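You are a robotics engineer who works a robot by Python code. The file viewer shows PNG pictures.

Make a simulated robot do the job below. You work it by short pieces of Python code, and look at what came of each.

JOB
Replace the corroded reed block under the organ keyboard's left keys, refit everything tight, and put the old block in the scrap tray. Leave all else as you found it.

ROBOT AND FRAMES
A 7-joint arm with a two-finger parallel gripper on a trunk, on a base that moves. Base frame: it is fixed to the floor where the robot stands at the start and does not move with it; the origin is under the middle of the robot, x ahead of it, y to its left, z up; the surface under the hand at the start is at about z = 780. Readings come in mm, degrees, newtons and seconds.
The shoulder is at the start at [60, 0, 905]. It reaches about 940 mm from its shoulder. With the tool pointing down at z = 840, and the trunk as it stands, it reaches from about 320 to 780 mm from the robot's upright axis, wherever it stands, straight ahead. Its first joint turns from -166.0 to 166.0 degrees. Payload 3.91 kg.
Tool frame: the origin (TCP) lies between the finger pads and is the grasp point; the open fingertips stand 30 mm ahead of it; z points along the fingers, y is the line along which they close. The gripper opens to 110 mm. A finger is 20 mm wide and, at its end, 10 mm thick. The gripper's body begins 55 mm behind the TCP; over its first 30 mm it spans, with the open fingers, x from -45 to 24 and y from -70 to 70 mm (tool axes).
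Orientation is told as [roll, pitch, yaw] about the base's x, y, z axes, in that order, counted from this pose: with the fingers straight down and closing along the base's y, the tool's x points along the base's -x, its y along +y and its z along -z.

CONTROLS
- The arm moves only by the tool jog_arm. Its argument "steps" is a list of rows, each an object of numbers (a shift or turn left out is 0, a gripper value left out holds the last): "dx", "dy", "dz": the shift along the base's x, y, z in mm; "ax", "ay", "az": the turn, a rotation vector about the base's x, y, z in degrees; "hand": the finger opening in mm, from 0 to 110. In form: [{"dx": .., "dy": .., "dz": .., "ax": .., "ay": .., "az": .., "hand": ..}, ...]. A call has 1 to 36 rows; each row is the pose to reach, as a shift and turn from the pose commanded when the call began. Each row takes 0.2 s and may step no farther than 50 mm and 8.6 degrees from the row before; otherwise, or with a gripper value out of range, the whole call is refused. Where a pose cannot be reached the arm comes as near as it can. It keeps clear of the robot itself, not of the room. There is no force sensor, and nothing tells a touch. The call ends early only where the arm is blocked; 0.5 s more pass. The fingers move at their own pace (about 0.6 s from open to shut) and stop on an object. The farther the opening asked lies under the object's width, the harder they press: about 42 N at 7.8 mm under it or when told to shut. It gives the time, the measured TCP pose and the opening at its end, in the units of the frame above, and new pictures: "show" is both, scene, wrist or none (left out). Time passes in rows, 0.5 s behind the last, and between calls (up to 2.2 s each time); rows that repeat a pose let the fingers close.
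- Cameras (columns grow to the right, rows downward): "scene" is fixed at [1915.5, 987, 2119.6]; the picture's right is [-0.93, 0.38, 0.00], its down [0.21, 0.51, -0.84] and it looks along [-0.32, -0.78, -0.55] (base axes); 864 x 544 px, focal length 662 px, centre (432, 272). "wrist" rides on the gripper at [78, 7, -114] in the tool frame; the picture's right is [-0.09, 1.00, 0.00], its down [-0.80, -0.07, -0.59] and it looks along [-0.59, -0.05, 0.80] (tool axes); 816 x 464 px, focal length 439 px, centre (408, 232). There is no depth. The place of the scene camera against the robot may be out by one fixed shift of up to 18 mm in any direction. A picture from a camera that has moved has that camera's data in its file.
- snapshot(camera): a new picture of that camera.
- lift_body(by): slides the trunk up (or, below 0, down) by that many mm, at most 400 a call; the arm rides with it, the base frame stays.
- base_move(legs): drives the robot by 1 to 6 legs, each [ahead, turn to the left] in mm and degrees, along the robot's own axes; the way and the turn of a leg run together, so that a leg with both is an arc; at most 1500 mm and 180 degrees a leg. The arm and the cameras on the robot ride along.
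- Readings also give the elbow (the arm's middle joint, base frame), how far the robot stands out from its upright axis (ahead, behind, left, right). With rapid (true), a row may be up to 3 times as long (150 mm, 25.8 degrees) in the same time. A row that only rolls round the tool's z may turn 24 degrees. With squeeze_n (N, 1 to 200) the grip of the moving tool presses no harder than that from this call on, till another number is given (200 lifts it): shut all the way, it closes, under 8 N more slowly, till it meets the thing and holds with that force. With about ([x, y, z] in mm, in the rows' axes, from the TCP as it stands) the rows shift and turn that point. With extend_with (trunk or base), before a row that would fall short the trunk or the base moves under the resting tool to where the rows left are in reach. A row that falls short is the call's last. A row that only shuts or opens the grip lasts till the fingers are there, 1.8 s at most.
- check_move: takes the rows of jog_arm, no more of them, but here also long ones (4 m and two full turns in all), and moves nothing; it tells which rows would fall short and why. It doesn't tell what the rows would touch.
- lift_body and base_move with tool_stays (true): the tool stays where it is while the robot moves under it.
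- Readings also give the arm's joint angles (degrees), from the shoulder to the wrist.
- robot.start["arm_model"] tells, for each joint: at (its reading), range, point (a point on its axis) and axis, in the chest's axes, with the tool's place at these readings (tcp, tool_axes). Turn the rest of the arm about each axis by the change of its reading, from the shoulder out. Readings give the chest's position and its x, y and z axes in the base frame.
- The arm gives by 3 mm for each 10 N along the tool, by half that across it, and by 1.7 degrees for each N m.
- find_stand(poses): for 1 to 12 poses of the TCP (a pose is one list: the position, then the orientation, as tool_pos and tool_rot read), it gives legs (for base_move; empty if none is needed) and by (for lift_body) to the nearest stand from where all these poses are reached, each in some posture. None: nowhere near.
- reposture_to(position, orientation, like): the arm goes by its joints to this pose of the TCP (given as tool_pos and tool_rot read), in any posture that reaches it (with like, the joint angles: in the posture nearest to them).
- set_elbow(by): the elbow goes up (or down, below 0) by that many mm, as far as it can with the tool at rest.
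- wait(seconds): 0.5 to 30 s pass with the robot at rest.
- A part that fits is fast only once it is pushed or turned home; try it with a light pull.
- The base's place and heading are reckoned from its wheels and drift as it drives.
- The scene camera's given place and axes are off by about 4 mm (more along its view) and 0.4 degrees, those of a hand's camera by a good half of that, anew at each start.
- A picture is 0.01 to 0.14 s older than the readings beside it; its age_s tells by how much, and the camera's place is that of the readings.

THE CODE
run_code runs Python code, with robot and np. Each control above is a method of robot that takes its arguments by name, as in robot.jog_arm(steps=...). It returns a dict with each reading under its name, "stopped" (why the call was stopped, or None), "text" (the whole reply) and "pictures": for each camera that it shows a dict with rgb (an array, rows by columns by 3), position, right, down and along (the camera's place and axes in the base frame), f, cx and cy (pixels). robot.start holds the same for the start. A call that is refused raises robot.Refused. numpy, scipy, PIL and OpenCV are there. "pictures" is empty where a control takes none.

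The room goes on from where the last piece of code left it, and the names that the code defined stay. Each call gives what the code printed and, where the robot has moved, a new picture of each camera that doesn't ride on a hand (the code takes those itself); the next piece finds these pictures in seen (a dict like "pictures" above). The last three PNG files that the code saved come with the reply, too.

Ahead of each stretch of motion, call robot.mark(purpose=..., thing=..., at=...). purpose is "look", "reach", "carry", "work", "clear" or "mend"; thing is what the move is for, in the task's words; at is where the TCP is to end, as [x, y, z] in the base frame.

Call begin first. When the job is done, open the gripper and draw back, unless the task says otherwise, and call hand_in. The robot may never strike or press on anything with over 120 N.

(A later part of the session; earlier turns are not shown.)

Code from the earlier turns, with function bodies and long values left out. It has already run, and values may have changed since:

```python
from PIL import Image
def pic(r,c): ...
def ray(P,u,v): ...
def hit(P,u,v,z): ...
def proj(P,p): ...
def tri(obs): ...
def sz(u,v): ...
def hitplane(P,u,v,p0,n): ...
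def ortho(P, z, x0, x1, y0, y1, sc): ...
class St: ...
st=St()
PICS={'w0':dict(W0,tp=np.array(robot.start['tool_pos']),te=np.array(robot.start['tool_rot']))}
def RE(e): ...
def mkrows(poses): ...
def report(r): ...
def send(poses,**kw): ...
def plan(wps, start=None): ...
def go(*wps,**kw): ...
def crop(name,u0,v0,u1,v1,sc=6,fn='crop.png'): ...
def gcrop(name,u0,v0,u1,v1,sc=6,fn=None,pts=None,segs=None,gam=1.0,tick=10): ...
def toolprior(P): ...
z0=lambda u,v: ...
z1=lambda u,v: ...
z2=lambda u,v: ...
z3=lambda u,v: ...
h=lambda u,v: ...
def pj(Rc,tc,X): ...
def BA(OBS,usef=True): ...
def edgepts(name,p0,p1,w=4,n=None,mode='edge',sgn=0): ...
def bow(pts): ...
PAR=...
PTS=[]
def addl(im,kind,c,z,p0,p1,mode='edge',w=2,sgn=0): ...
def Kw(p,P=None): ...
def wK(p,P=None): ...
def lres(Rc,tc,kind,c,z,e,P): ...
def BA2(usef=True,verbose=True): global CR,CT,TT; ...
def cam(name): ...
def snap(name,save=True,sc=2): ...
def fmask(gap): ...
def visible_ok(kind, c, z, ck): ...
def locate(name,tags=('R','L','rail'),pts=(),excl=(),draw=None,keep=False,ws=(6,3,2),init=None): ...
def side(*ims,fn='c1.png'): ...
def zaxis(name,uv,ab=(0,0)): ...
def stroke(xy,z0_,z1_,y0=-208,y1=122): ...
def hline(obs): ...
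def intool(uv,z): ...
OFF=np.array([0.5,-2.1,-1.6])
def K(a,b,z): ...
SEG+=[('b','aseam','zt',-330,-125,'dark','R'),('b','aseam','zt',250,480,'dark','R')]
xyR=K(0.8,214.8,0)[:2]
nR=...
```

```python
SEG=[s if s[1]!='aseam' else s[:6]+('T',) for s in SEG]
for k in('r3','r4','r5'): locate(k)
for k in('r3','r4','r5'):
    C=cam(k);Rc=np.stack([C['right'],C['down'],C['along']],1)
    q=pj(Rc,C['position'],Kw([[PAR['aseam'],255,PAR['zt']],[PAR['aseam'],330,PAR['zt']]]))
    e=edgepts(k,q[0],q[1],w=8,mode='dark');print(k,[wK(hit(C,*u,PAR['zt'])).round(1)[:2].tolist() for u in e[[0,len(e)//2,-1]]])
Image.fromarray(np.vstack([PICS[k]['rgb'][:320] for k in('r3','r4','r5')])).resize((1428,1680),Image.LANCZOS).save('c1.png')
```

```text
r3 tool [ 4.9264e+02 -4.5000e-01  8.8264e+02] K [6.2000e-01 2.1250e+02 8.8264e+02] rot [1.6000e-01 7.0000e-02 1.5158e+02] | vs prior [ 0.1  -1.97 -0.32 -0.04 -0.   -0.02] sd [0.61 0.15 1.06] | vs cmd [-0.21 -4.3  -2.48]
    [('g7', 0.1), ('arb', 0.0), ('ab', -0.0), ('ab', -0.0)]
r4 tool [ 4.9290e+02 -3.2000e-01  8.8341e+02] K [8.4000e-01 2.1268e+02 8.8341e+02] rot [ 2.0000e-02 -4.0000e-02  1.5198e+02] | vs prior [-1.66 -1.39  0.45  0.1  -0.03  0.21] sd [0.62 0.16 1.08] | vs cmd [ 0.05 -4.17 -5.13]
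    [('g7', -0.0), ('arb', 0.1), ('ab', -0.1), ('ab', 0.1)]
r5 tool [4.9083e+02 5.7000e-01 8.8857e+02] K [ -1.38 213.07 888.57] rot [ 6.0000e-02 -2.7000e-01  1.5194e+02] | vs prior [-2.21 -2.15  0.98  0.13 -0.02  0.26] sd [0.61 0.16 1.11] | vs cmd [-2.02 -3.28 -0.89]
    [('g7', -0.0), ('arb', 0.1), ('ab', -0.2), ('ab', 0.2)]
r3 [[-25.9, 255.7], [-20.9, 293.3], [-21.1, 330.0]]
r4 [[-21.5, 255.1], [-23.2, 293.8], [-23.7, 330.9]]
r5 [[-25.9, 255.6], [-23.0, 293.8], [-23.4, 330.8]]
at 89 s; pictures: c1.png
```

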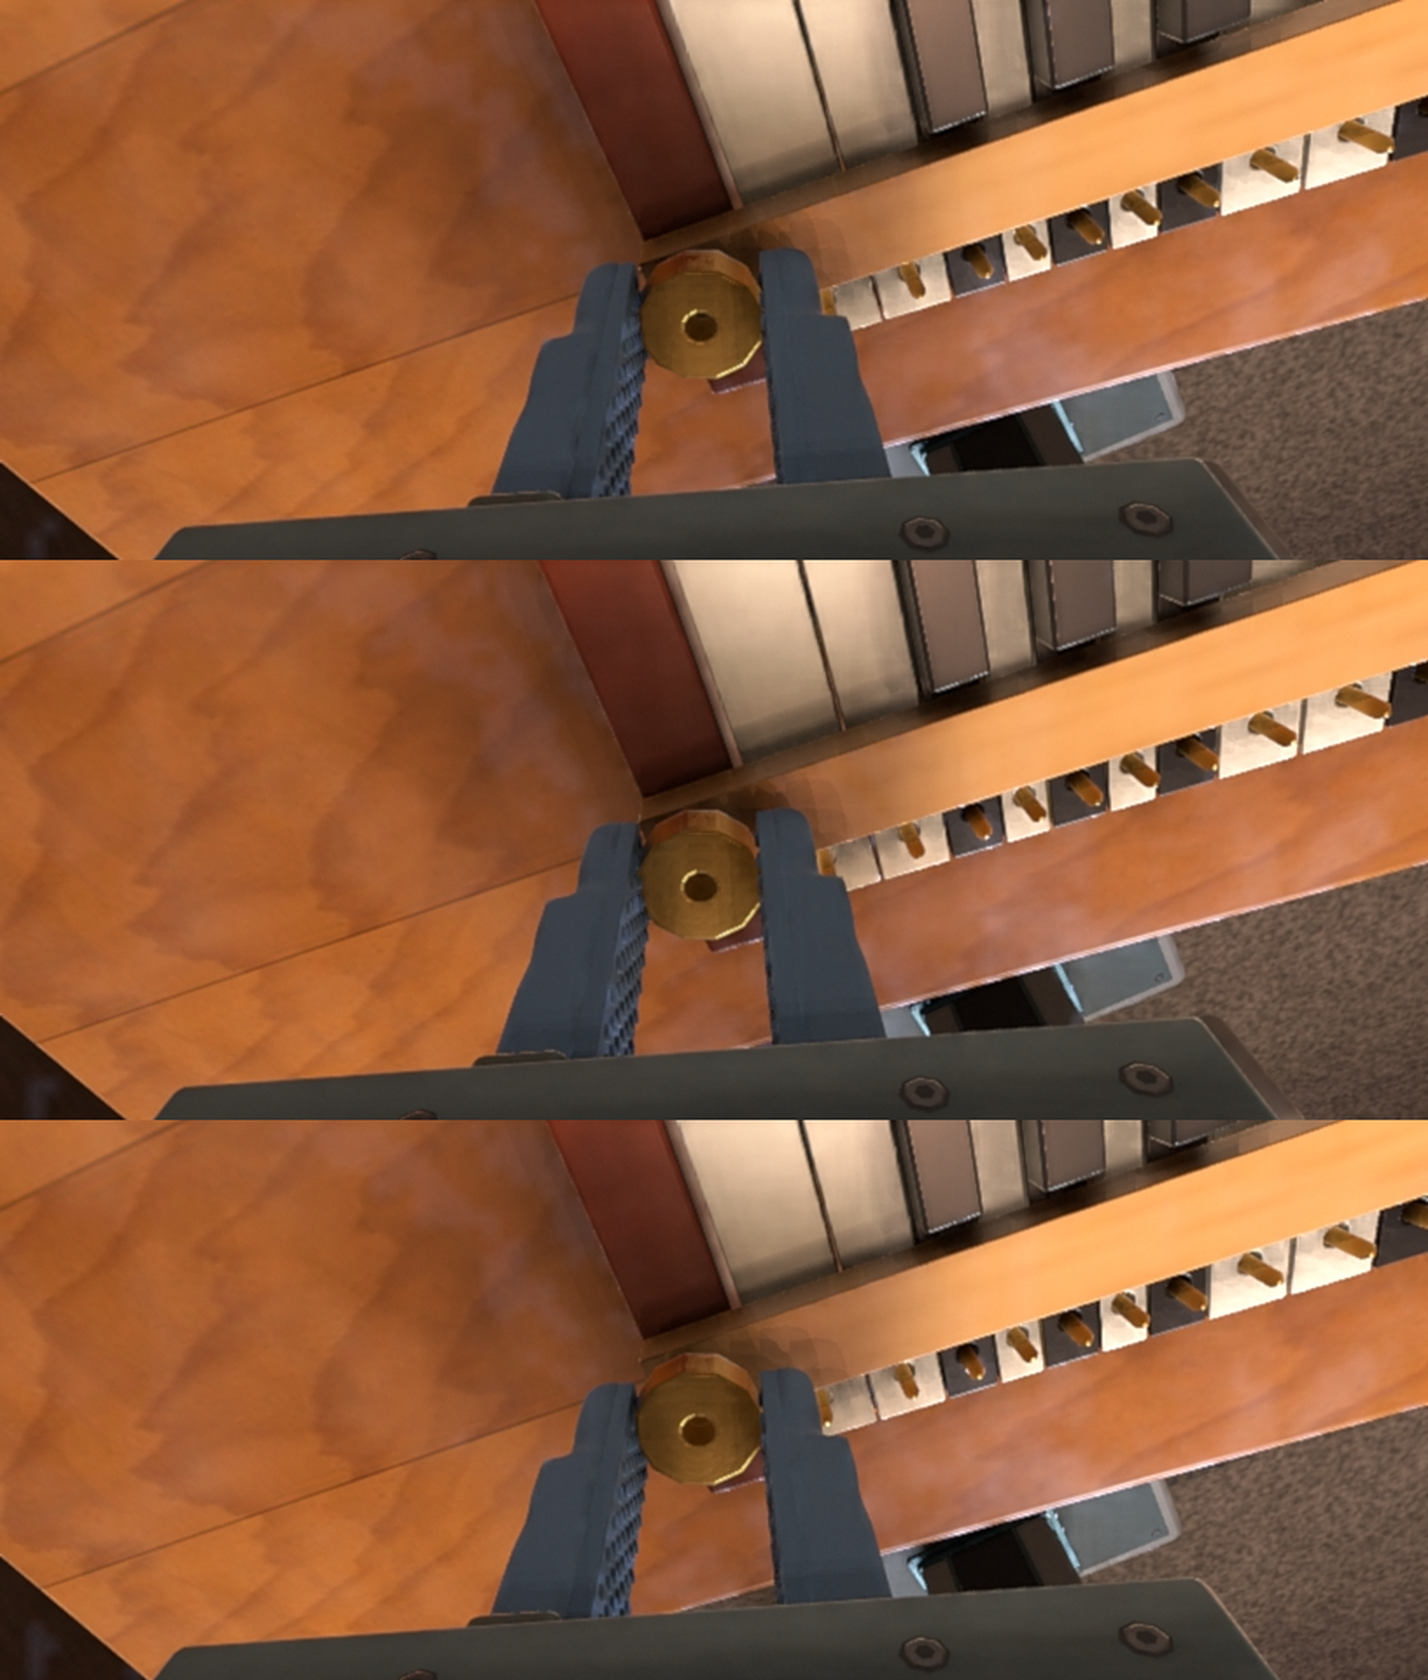

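```python
K0=dict(PAR)   # the table's frame (keyboard as first found)
def T(a,b,z): return Kw([a,b,z],K0)-OFF
robot.mark(purpose='carry',thing='right thumb nut',at=Kw([-65,262,812],K0).tolist())
go(([*xyR,902],151.5,0,10),(T(-20,228,902),135,0,25),(T(-62,260,870),112,0,25),(T(-65,262,825),97,0,25),(T(-65,262,815),92,0,10),(T(-65,262,811.7),92,0,5))
snap('a4',save=False)
robot.mark(purpose='clear',thing='right thumb nut',at=Kw([-60,255,880],K0).tolist())
go((None,None,38),(T(-65,262,840),92,38,20),(T(-60,252,885),87,38,30))
robot.mark(purpose='reach',thing='key rail',at=Kw([0,106,868]).tolist())
go((K(-15,150,935),78,38,30),(K(0,106,930),76.3,36,25))
snap('a5');locate('a5',draw='c1.png')
```

```text
t 91.7 pos [440.8  65.  812.6] rot [-0.1  0.1 92.2] gap 24.8 | err [ 1.1  0.1 -0.7] [-0.1 -0.1  0.2] | J [0.7, 16.9, 9.1, 124.5, -2.9, 39.3, -81.8] stop None
a4 prior-cmd [ 1.   0.5 -1.6]
t 93.4 pos [442.7  53.  885.3] rot [-0.2  0.2 87. ] gap 37.8 | err [ 0.4 -1.  -1.3] [-0.2 -0.2  0. ] | J [1.7, 9.4, 7.9, 119.5, -0.8, 51.5, -80.3] stop None
t 96.2 pos [465.5 -96.8 930.9] rot [-0.3  0.1 76.5] gap 35.8 | err [-1.5  5.  -0.7] [-0.2 -0.3  0.2] | J [13.4, 9.6, -0.8, 110.6, 0.4, 59.9, -90.9] stop None
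a5 prior-cmd [-1.6  4.7 -1.3]
a5 tool [463.74 -99.23 930.83] K [ -4.77 109.71 930.83] rot [-0.25  0.09 76.75] | vs prior [-1.66 -2.13  0.5   0.03 -0.06  0.31] sd [0.19 0.26 0.26] | vs cmd [-3.28  2.61 -0.77]
    [('af', 0.2), ('af', 0.0), ('g3', -0.1), ('g7', -0.1), ('g7', 0.1), ('g2', -0.3), ('g4', 0.1), ('g5', 0.1), ('g6', 0.1), ('arf', 0.1), ('ab', -0.2)]
at 96 s; pictures: scene, a5.png, c1.png
```

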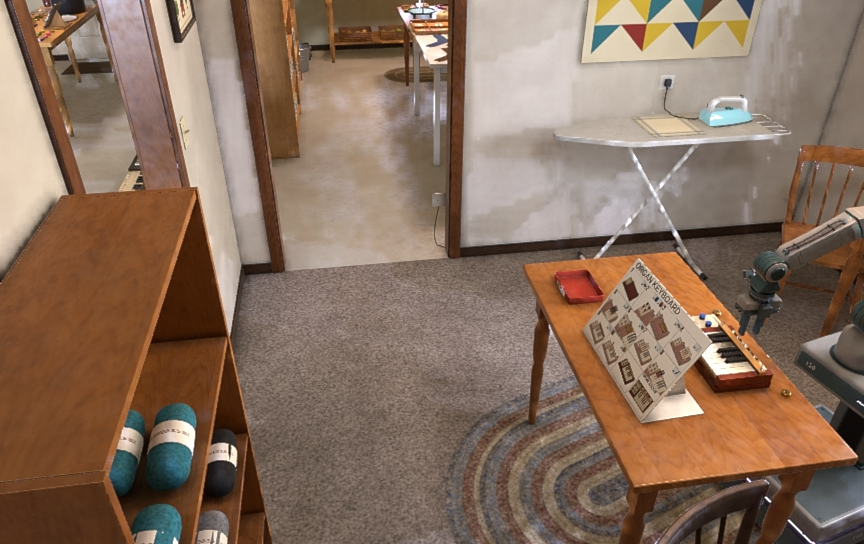

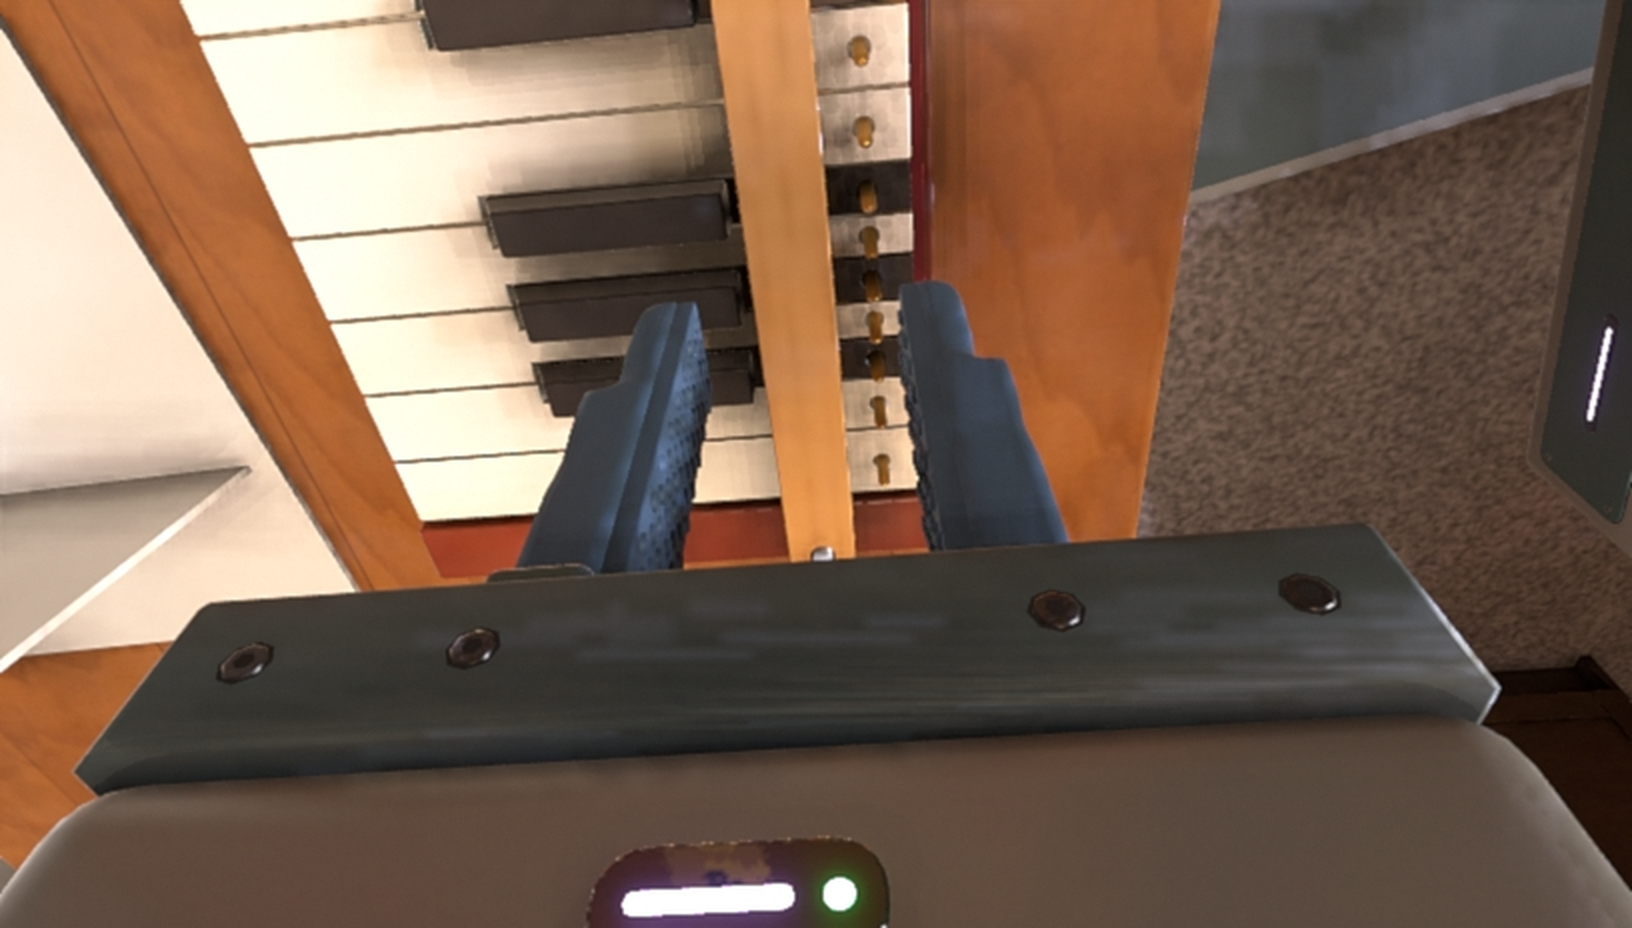

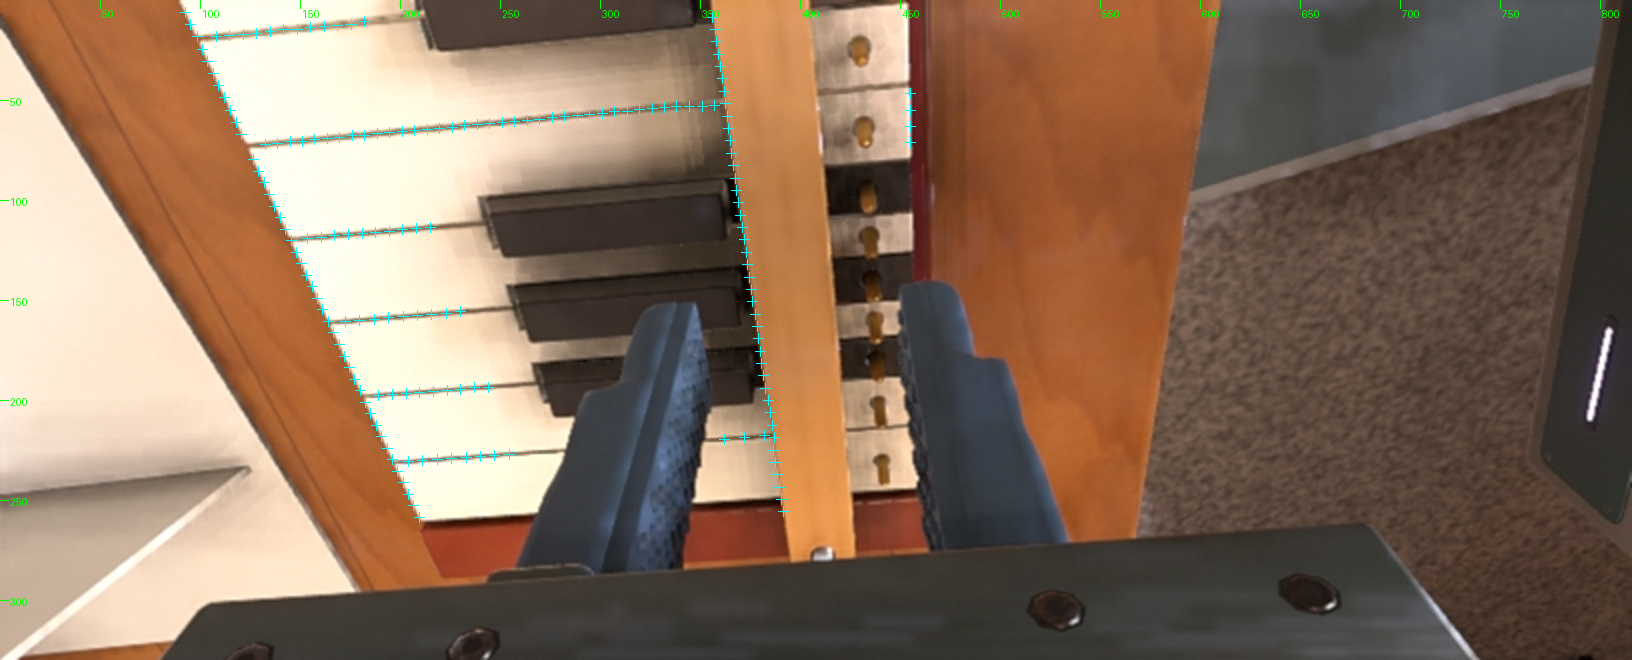

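```python
snap('a5b',save=False);locate('a5b')
Knew=dict(PAR)
def ov(name,Q): 
    C=cam(name);return [proj(C,Kw(q)) for q in Q]
def pinmarks(name,bs): return ov(name,[[PAR['apin'],b,z] for b in bs for z in (832.5,840,842,844,846)])
a=gcrop('a3',660,20,816,120,10,pts=pinmarks('a3',[20.9,35.6,47.5,59.4]))
b=gcrop('b2',660,200,816,280,10,pts=pinmarks('b2',[20.9,35.6,47.5,59.4,74.1]))
o=Image.new('RGB',(1560,1800));o.paste(a,(0,0));o.paste(b,(0,1000));o.save('c1.png')
gcrop('w4',100,0,340,200,7,'c2.png',gam=.6)
gcrop('w6',140,70,330,260,8,'c3.png',gam=.6)
```

```text
a5b prior-cmd [-1.6  4.7 -1.3]
a5b tool [463.75 -99.23 930.81] K [ -4.76 109.71 930.81] rot [-0.24  0.08 76.75] | vs prior [-1.65 -2.13  0.48  0.03 -0.06  0.31] sd [0.19 0.26 0.26] | vs cmd [-3.28  2.61 -0.79]
    [('af', 0.2), ('af', 0.0), ('g3', -0.2), ('g7', -0.1), ('g7', 0.1), ('g2', -0.3), ('g4', 0.1), ('g5', 0.1), ('g6', 0.1), ('arf', 0.1), ('ab', -0.2)]
at 96 s; pictures: c1.png, c2.png, c3.png
```

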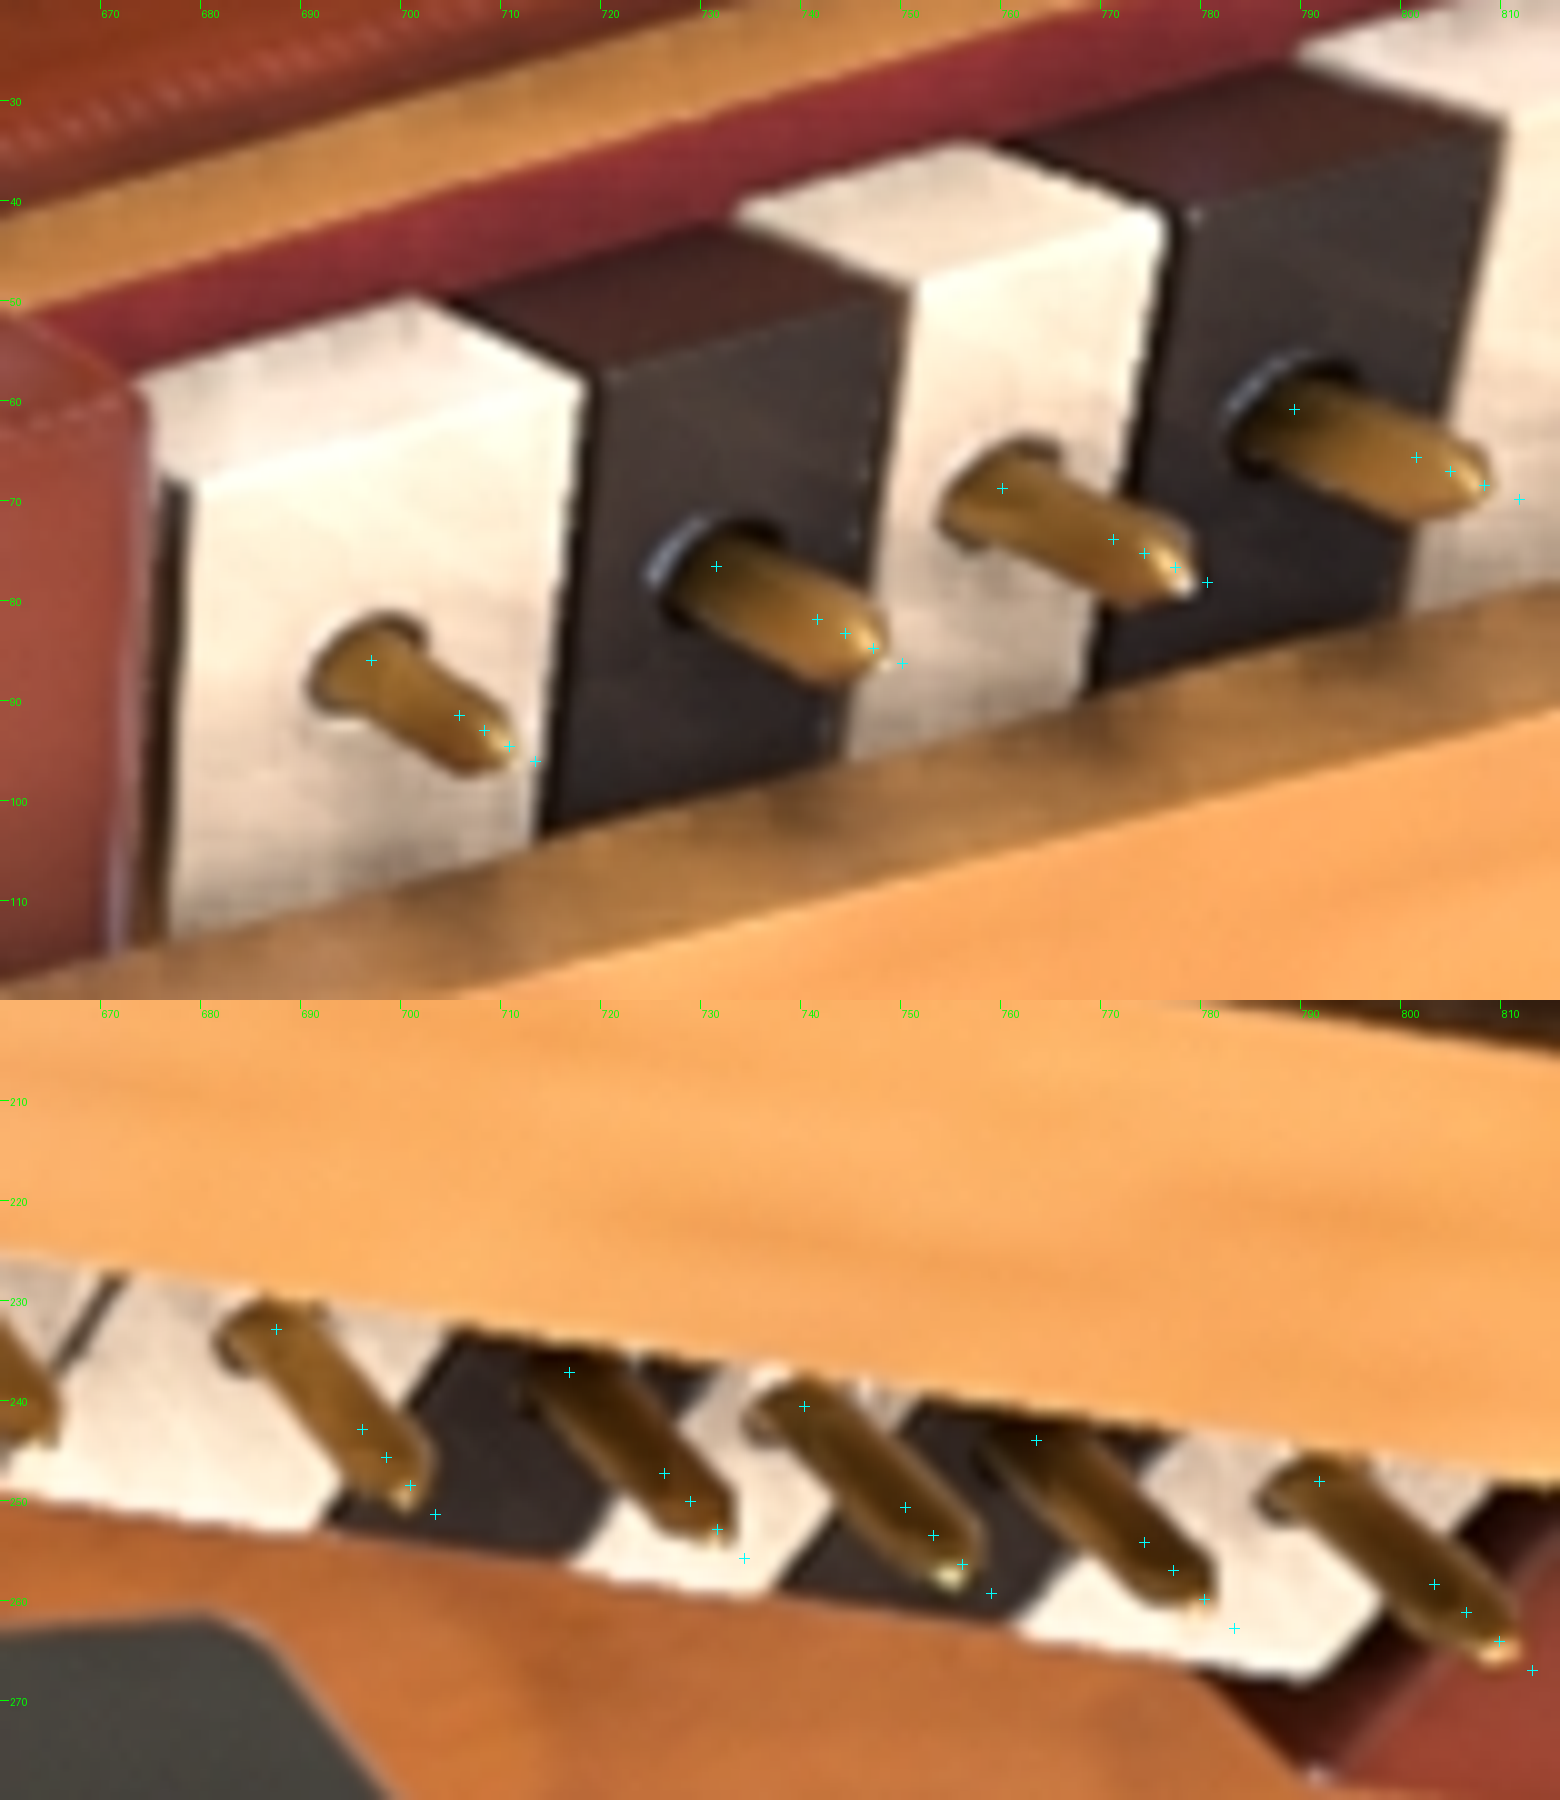

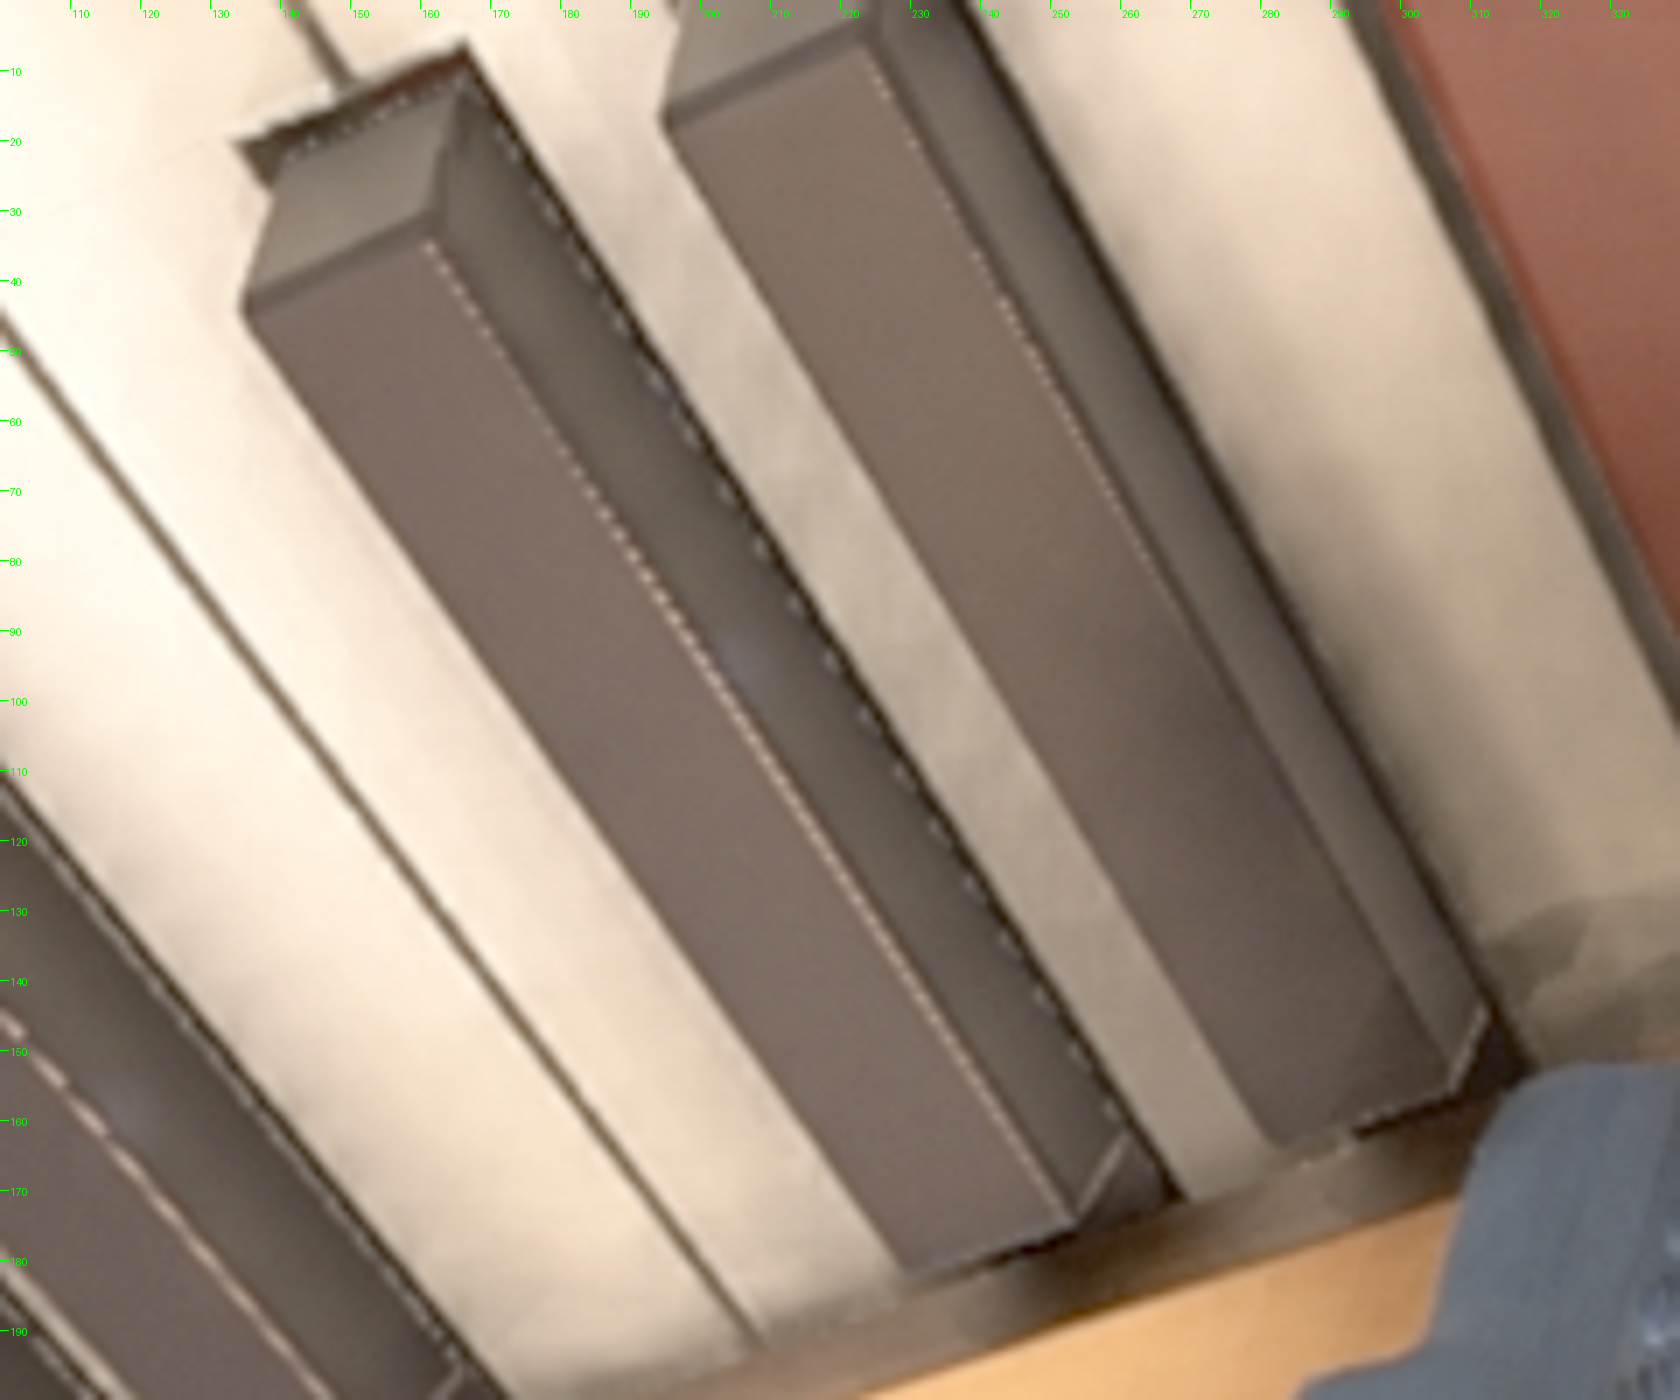

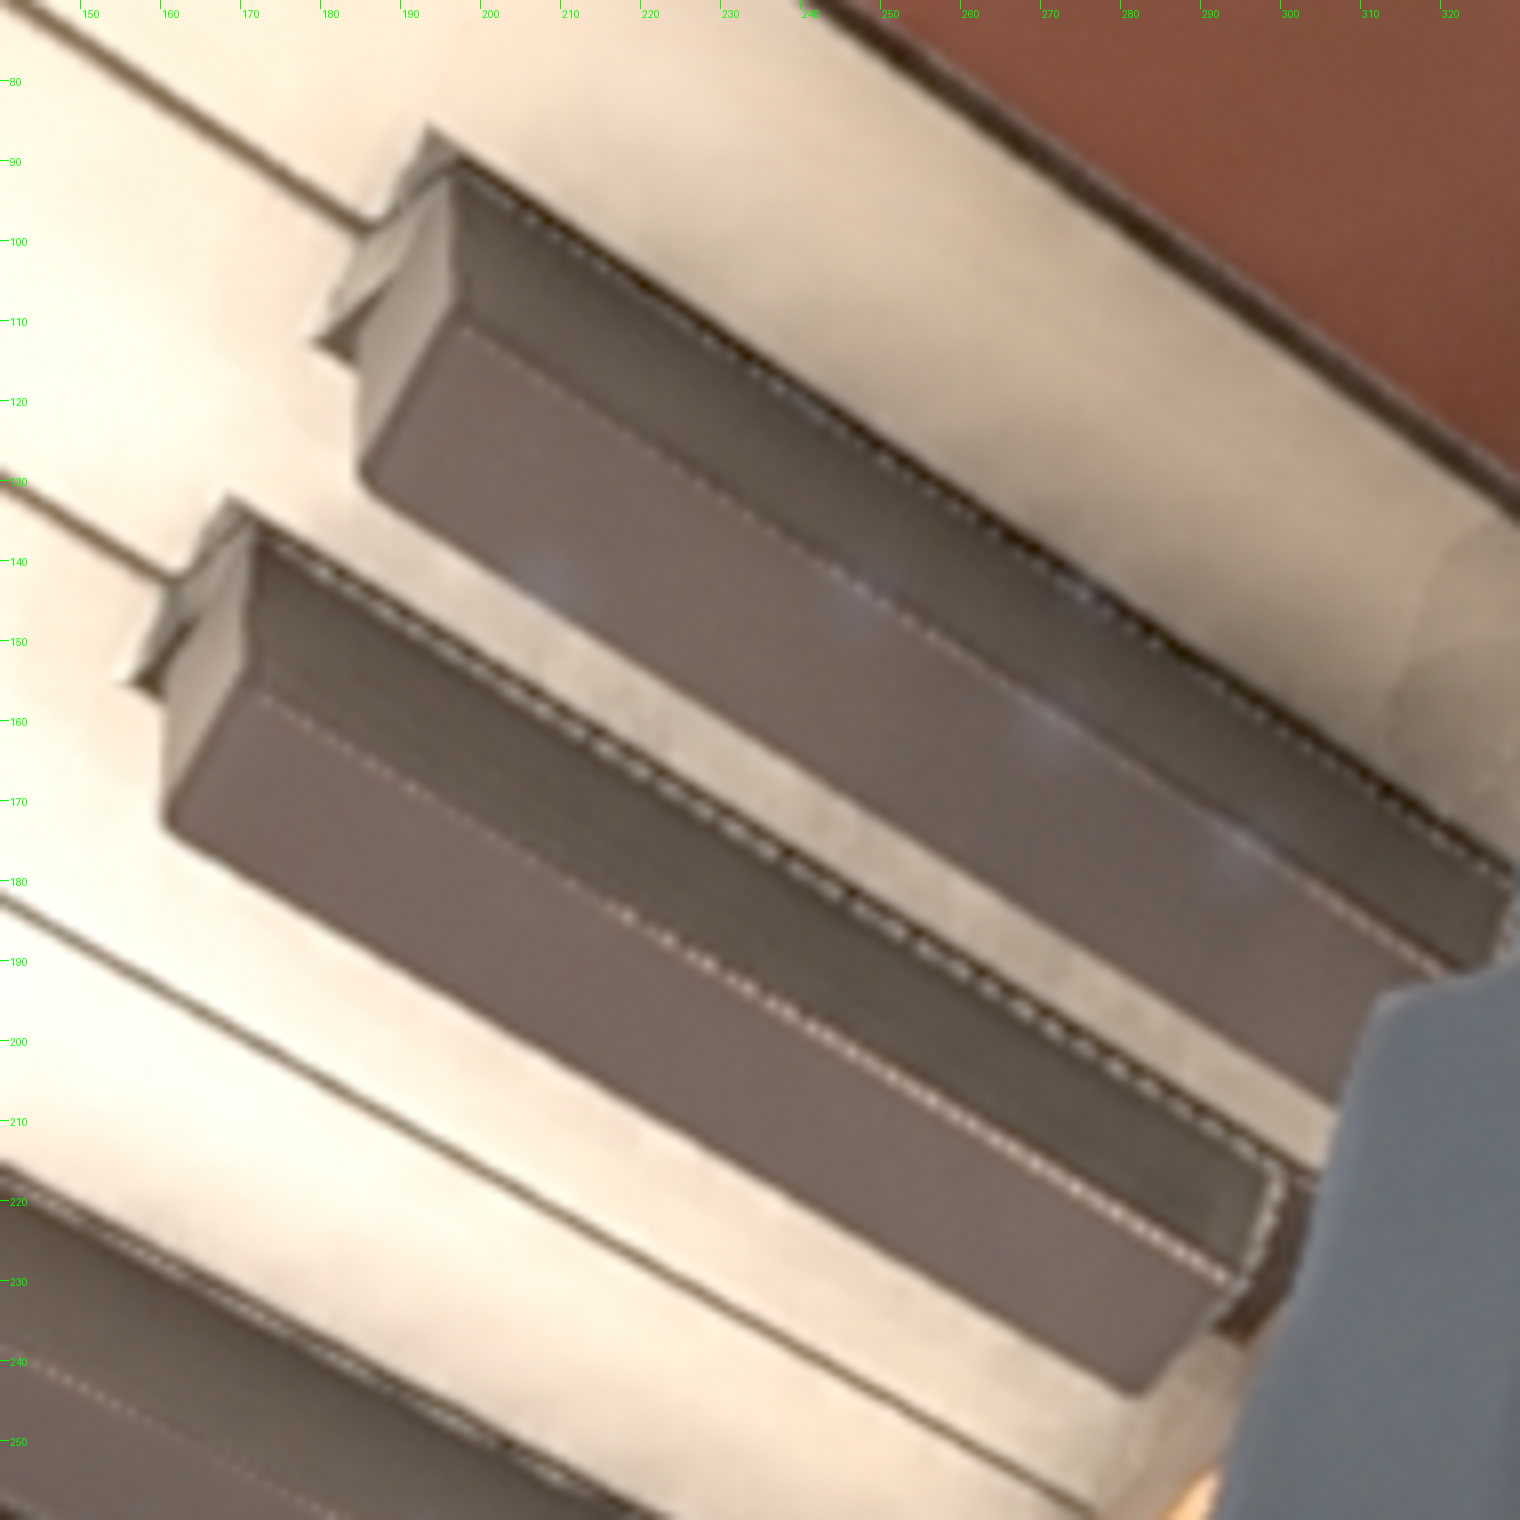

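```python
PAR['psi']-=0.42;PAR['ox']+=0.3;PAR['oy']+=0.3;PSI=PAR['psi'];print(PSI)
for k in('r4','r5','a5'): locate(k)
robot.mark(purpose='reach',thing='key rail',at=Kw([0,4,867]).tolist())
go((K(0,25,905),PSI+90,32,30),(K(0,3,885),PSI+90,32,15))
snap('a6');locate('a6',draw='c1.png')
```

```text
-13.730424529188664
r4 tool [ 4.9424e+02 -2.7000e-01  8.8286e+02] K [3.5000e-01 2.1268e+02 8.8286e+02] rot [ 1.6000e-01 -1.0000e-02  1.5175e+02] | vs prior [-0.32 -1.34 -0.1  -0.04 -0.   -0.03] sd [0.61 0.15 1.07] | vs cmd [ 1.39 -4.12 -5.68]
    [('g7', 0.0), ('arb', 0.0), ('ab', 0.0), ('ab', -0.1)]
r5 tool [4.9221e+02 6.2000e-01 8.8812e+02] K [ -1.83 213.07 888.12] rot [  0.19  -0.24 151.72] | vs prior [-0.83 -2.1   0.52  0.    0.02  0.04] sd [0.6  0.16 1.09] | vs cmd [-0.64 -3.23 -1.34]
    [('g7', 0.0), ('arb', -0.0), ('ab', -0.0), ('ab', 0.0)]
a5 tool [464.84 -99.38 930.92] K [ -4.69 109.42 930.92] rot [-1.900e-01  4.000e-02  7.645e+01] | vs prior [-0.56 -2.28  0.6   0.09 -0.01  0.  ] sd [0.19 0.25 0.26] | vs cmd [-2.19  2.46 -0.68]
    [('af', 0.1), ('af', 0.0), ('g3', -0.0), ('g7', 0.0), ('g7', 0.0), ('g2', -0.4), ('g4', 0.0), ('g5', 0.1), ('g6', 0.1), ('arf', 0.1), ('ab', -0.2)]
t 98.7 pos [ 446.3 -207.3  886.2] rot [-0.3  0.1 76.5] gap 31.7 | err [ 2.7 -5.5 -0.4] [-0.2 -0.3  0.2] | J [23.3, 14.8, -5.7, 111.3, 1.8, 53.7, -106.3] stop None
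a6 prior-cmd [ 2.3 -5.  -0.4]
a6 tool [ 445.99 -208.47  885.64] K [  2.89  -1.02 885.64] rot [-3.100e-01 -2.000e-02  7.634e+01] | vs prior [ 0.05 -1.64 -0.57  0.1  -0.06 -0.1 ] sd [0.12 0.3  0.24] | vs cmd [ 2.36 -6.69 -0.96]
    [('af', -0.2), ('g1', -0.1), ('g2', 0.1), ('apf', 0.1), ('apb', -0.1), ('abf', 0.1), ('arf', 0.3), ('arb', -0.1)]
at 99 s; pictures: scene, a6.png, c1.png
```

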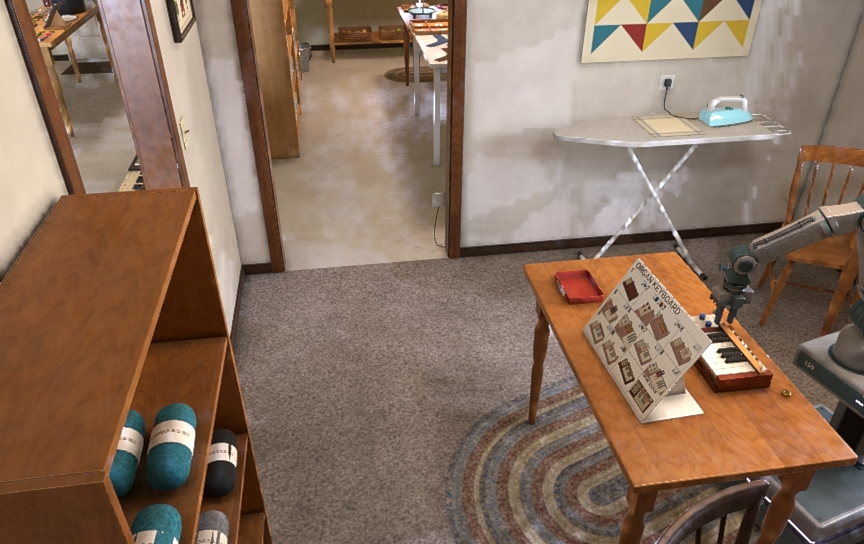

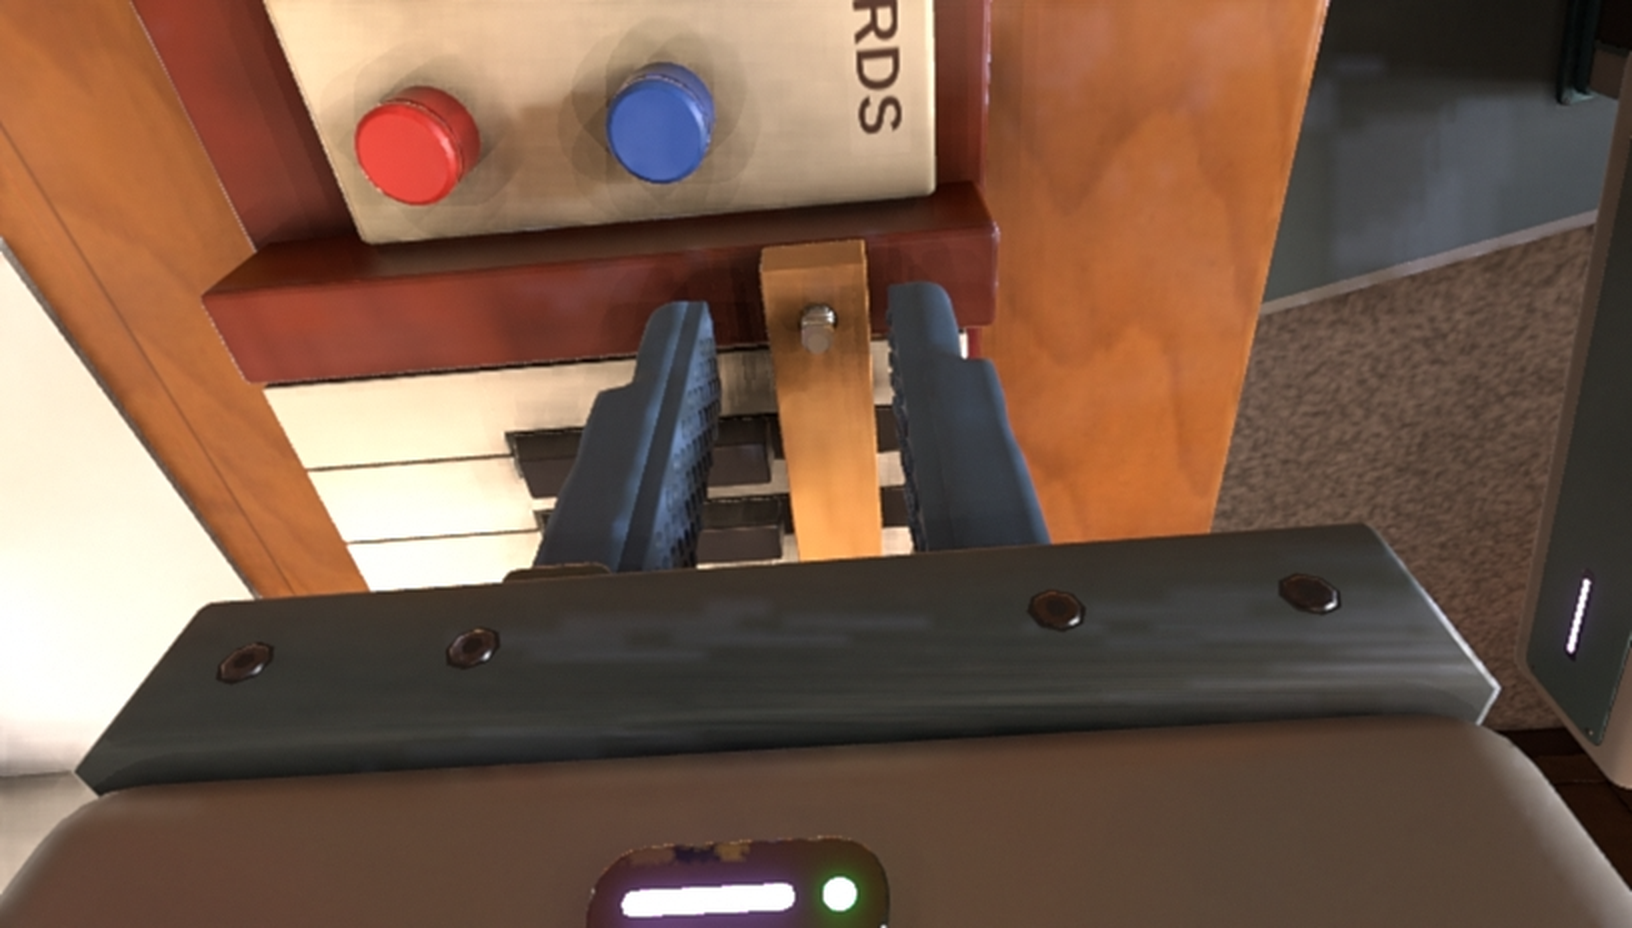

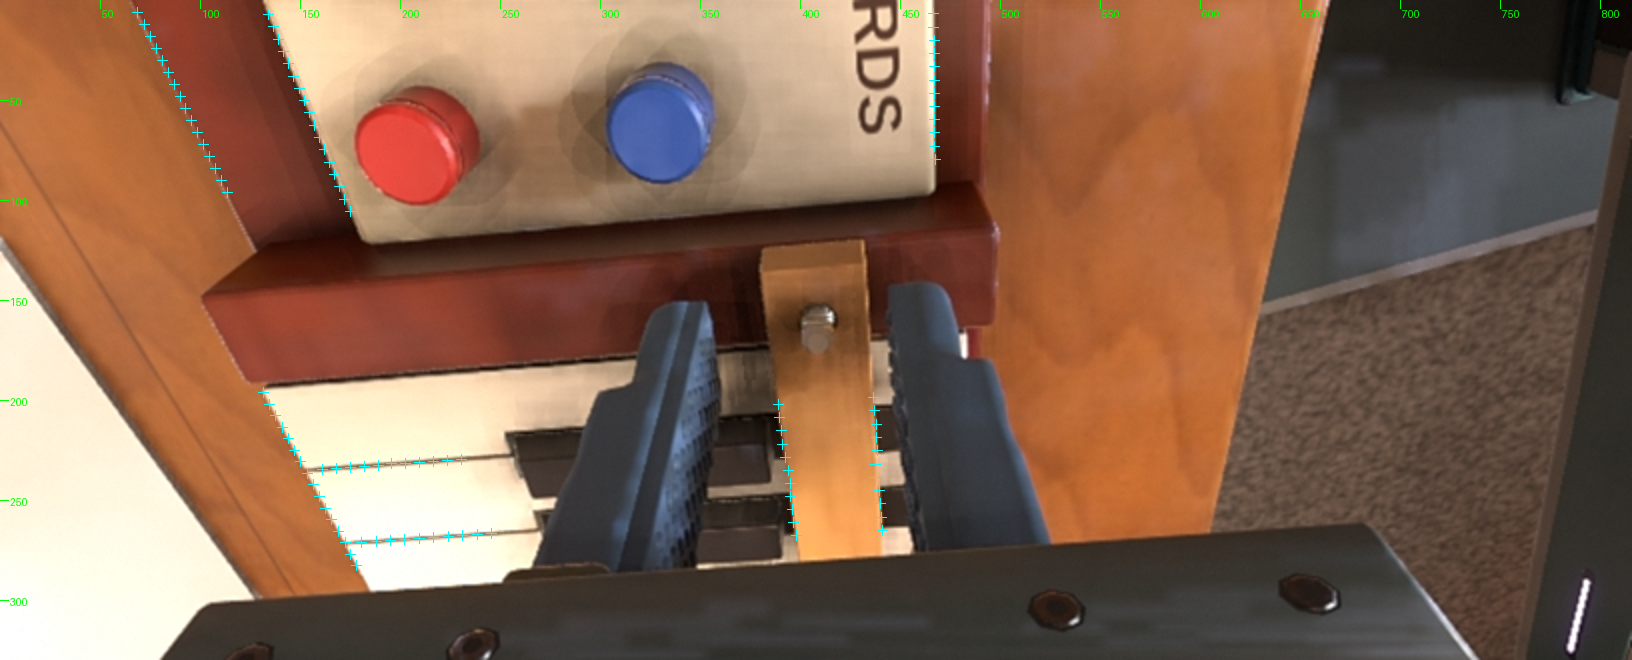

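```python
def report(r):
    st.last=r
    tp=np.array(r['tool_pos']);te=np.array(r['tool_rot'])
    de=(RE(te)*RE(st.e).inv()).as_rotvec(degrees=True)
    print('t',r['time_s'],'pos',tp.tolist(),'rot',te.tolist(),'gap',r['finger_gap'],'| err',(tp-st.p).round(1),de.round(1),'| J',r['joint angles'],'chest',r['chest position'],'stop',r['stopped'])
    if r['stopped']: print(r['text'])
np.set_printoptions(suppress=True)
print(st.last['text'])
def dK(da,db,dz): return Kw([da,db,dz])-Kw([0,0,0])
def corr(name,a,b,z):  # command that brings the tool from where picture `name` found it to K(a,b,z)
    return PICS[name]['cp']+Kw([a,b,z])-TT[name][0]
go((corr('a6',0,2.5,867.5),None,30,9))
snap('a7',save=False);locate('a7',draw='c1.png')
```

```text
time_s: 98.7
tool_pos: [446.3, -207.3, 886.2]
tool_rot: [-0.3, 0.1, 76.5]
finger_gap: 31.7
joint angles: [23.3, 14.8, -5.7, 111.3, 1.8, 53.7, -106.3]
elbow: [181.5, -54.7, 1260.1]
joints allow a turn about the tool's z of: [330.0, -70.0]
trunk travel left (down, up): [-350.0, 260.0]
robot x, y, heading: [1.0, 3.7, 0.3]
stands out: [507.0, 250.0, 258.0, 307.0]
chest position: [-0.7, 0.9, 907.8]
chest axes: [[1.0, 0.0, 0.0003], [0.0, 1.0, -0.0005], [-0.0003, 0.0005, 1.0]]
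t 100.4 pos [442.4, -201.9, 866.8] rot [0.0, 0.2, 76.6] gap 29.7 | err [ 0.7 -4.2 -1.7] [-0.2  0.   0.3] | J [23.0, 15.7, -5.4, 113.8, 1.8, 50.5, -105.8] chest [-0.8, 0.9, 907.8] stop None
a7 prior-cmd [ 0.3 -4.4 -2.4]
a7 tool [ 442.14 -202.69  866.22] K [ -2.22   3.68 866.22] rot [-0.08  0.01 76.33] | vs prior [ 0.17 -0.58  0.14  0.16 -0.07 -0.15] sd [0.12 0.29 0.24] | vs cmd [ 0.48 -5.02 -2.24]
    [('af', -0.2), ('g1', -0.0), ('apf', 0.0), ('apb', -0.1), ('abf', 0.2), ('arf', 0.4), ('arb', -0.3)]
at 100 s; pictures: scene, c1.png
```

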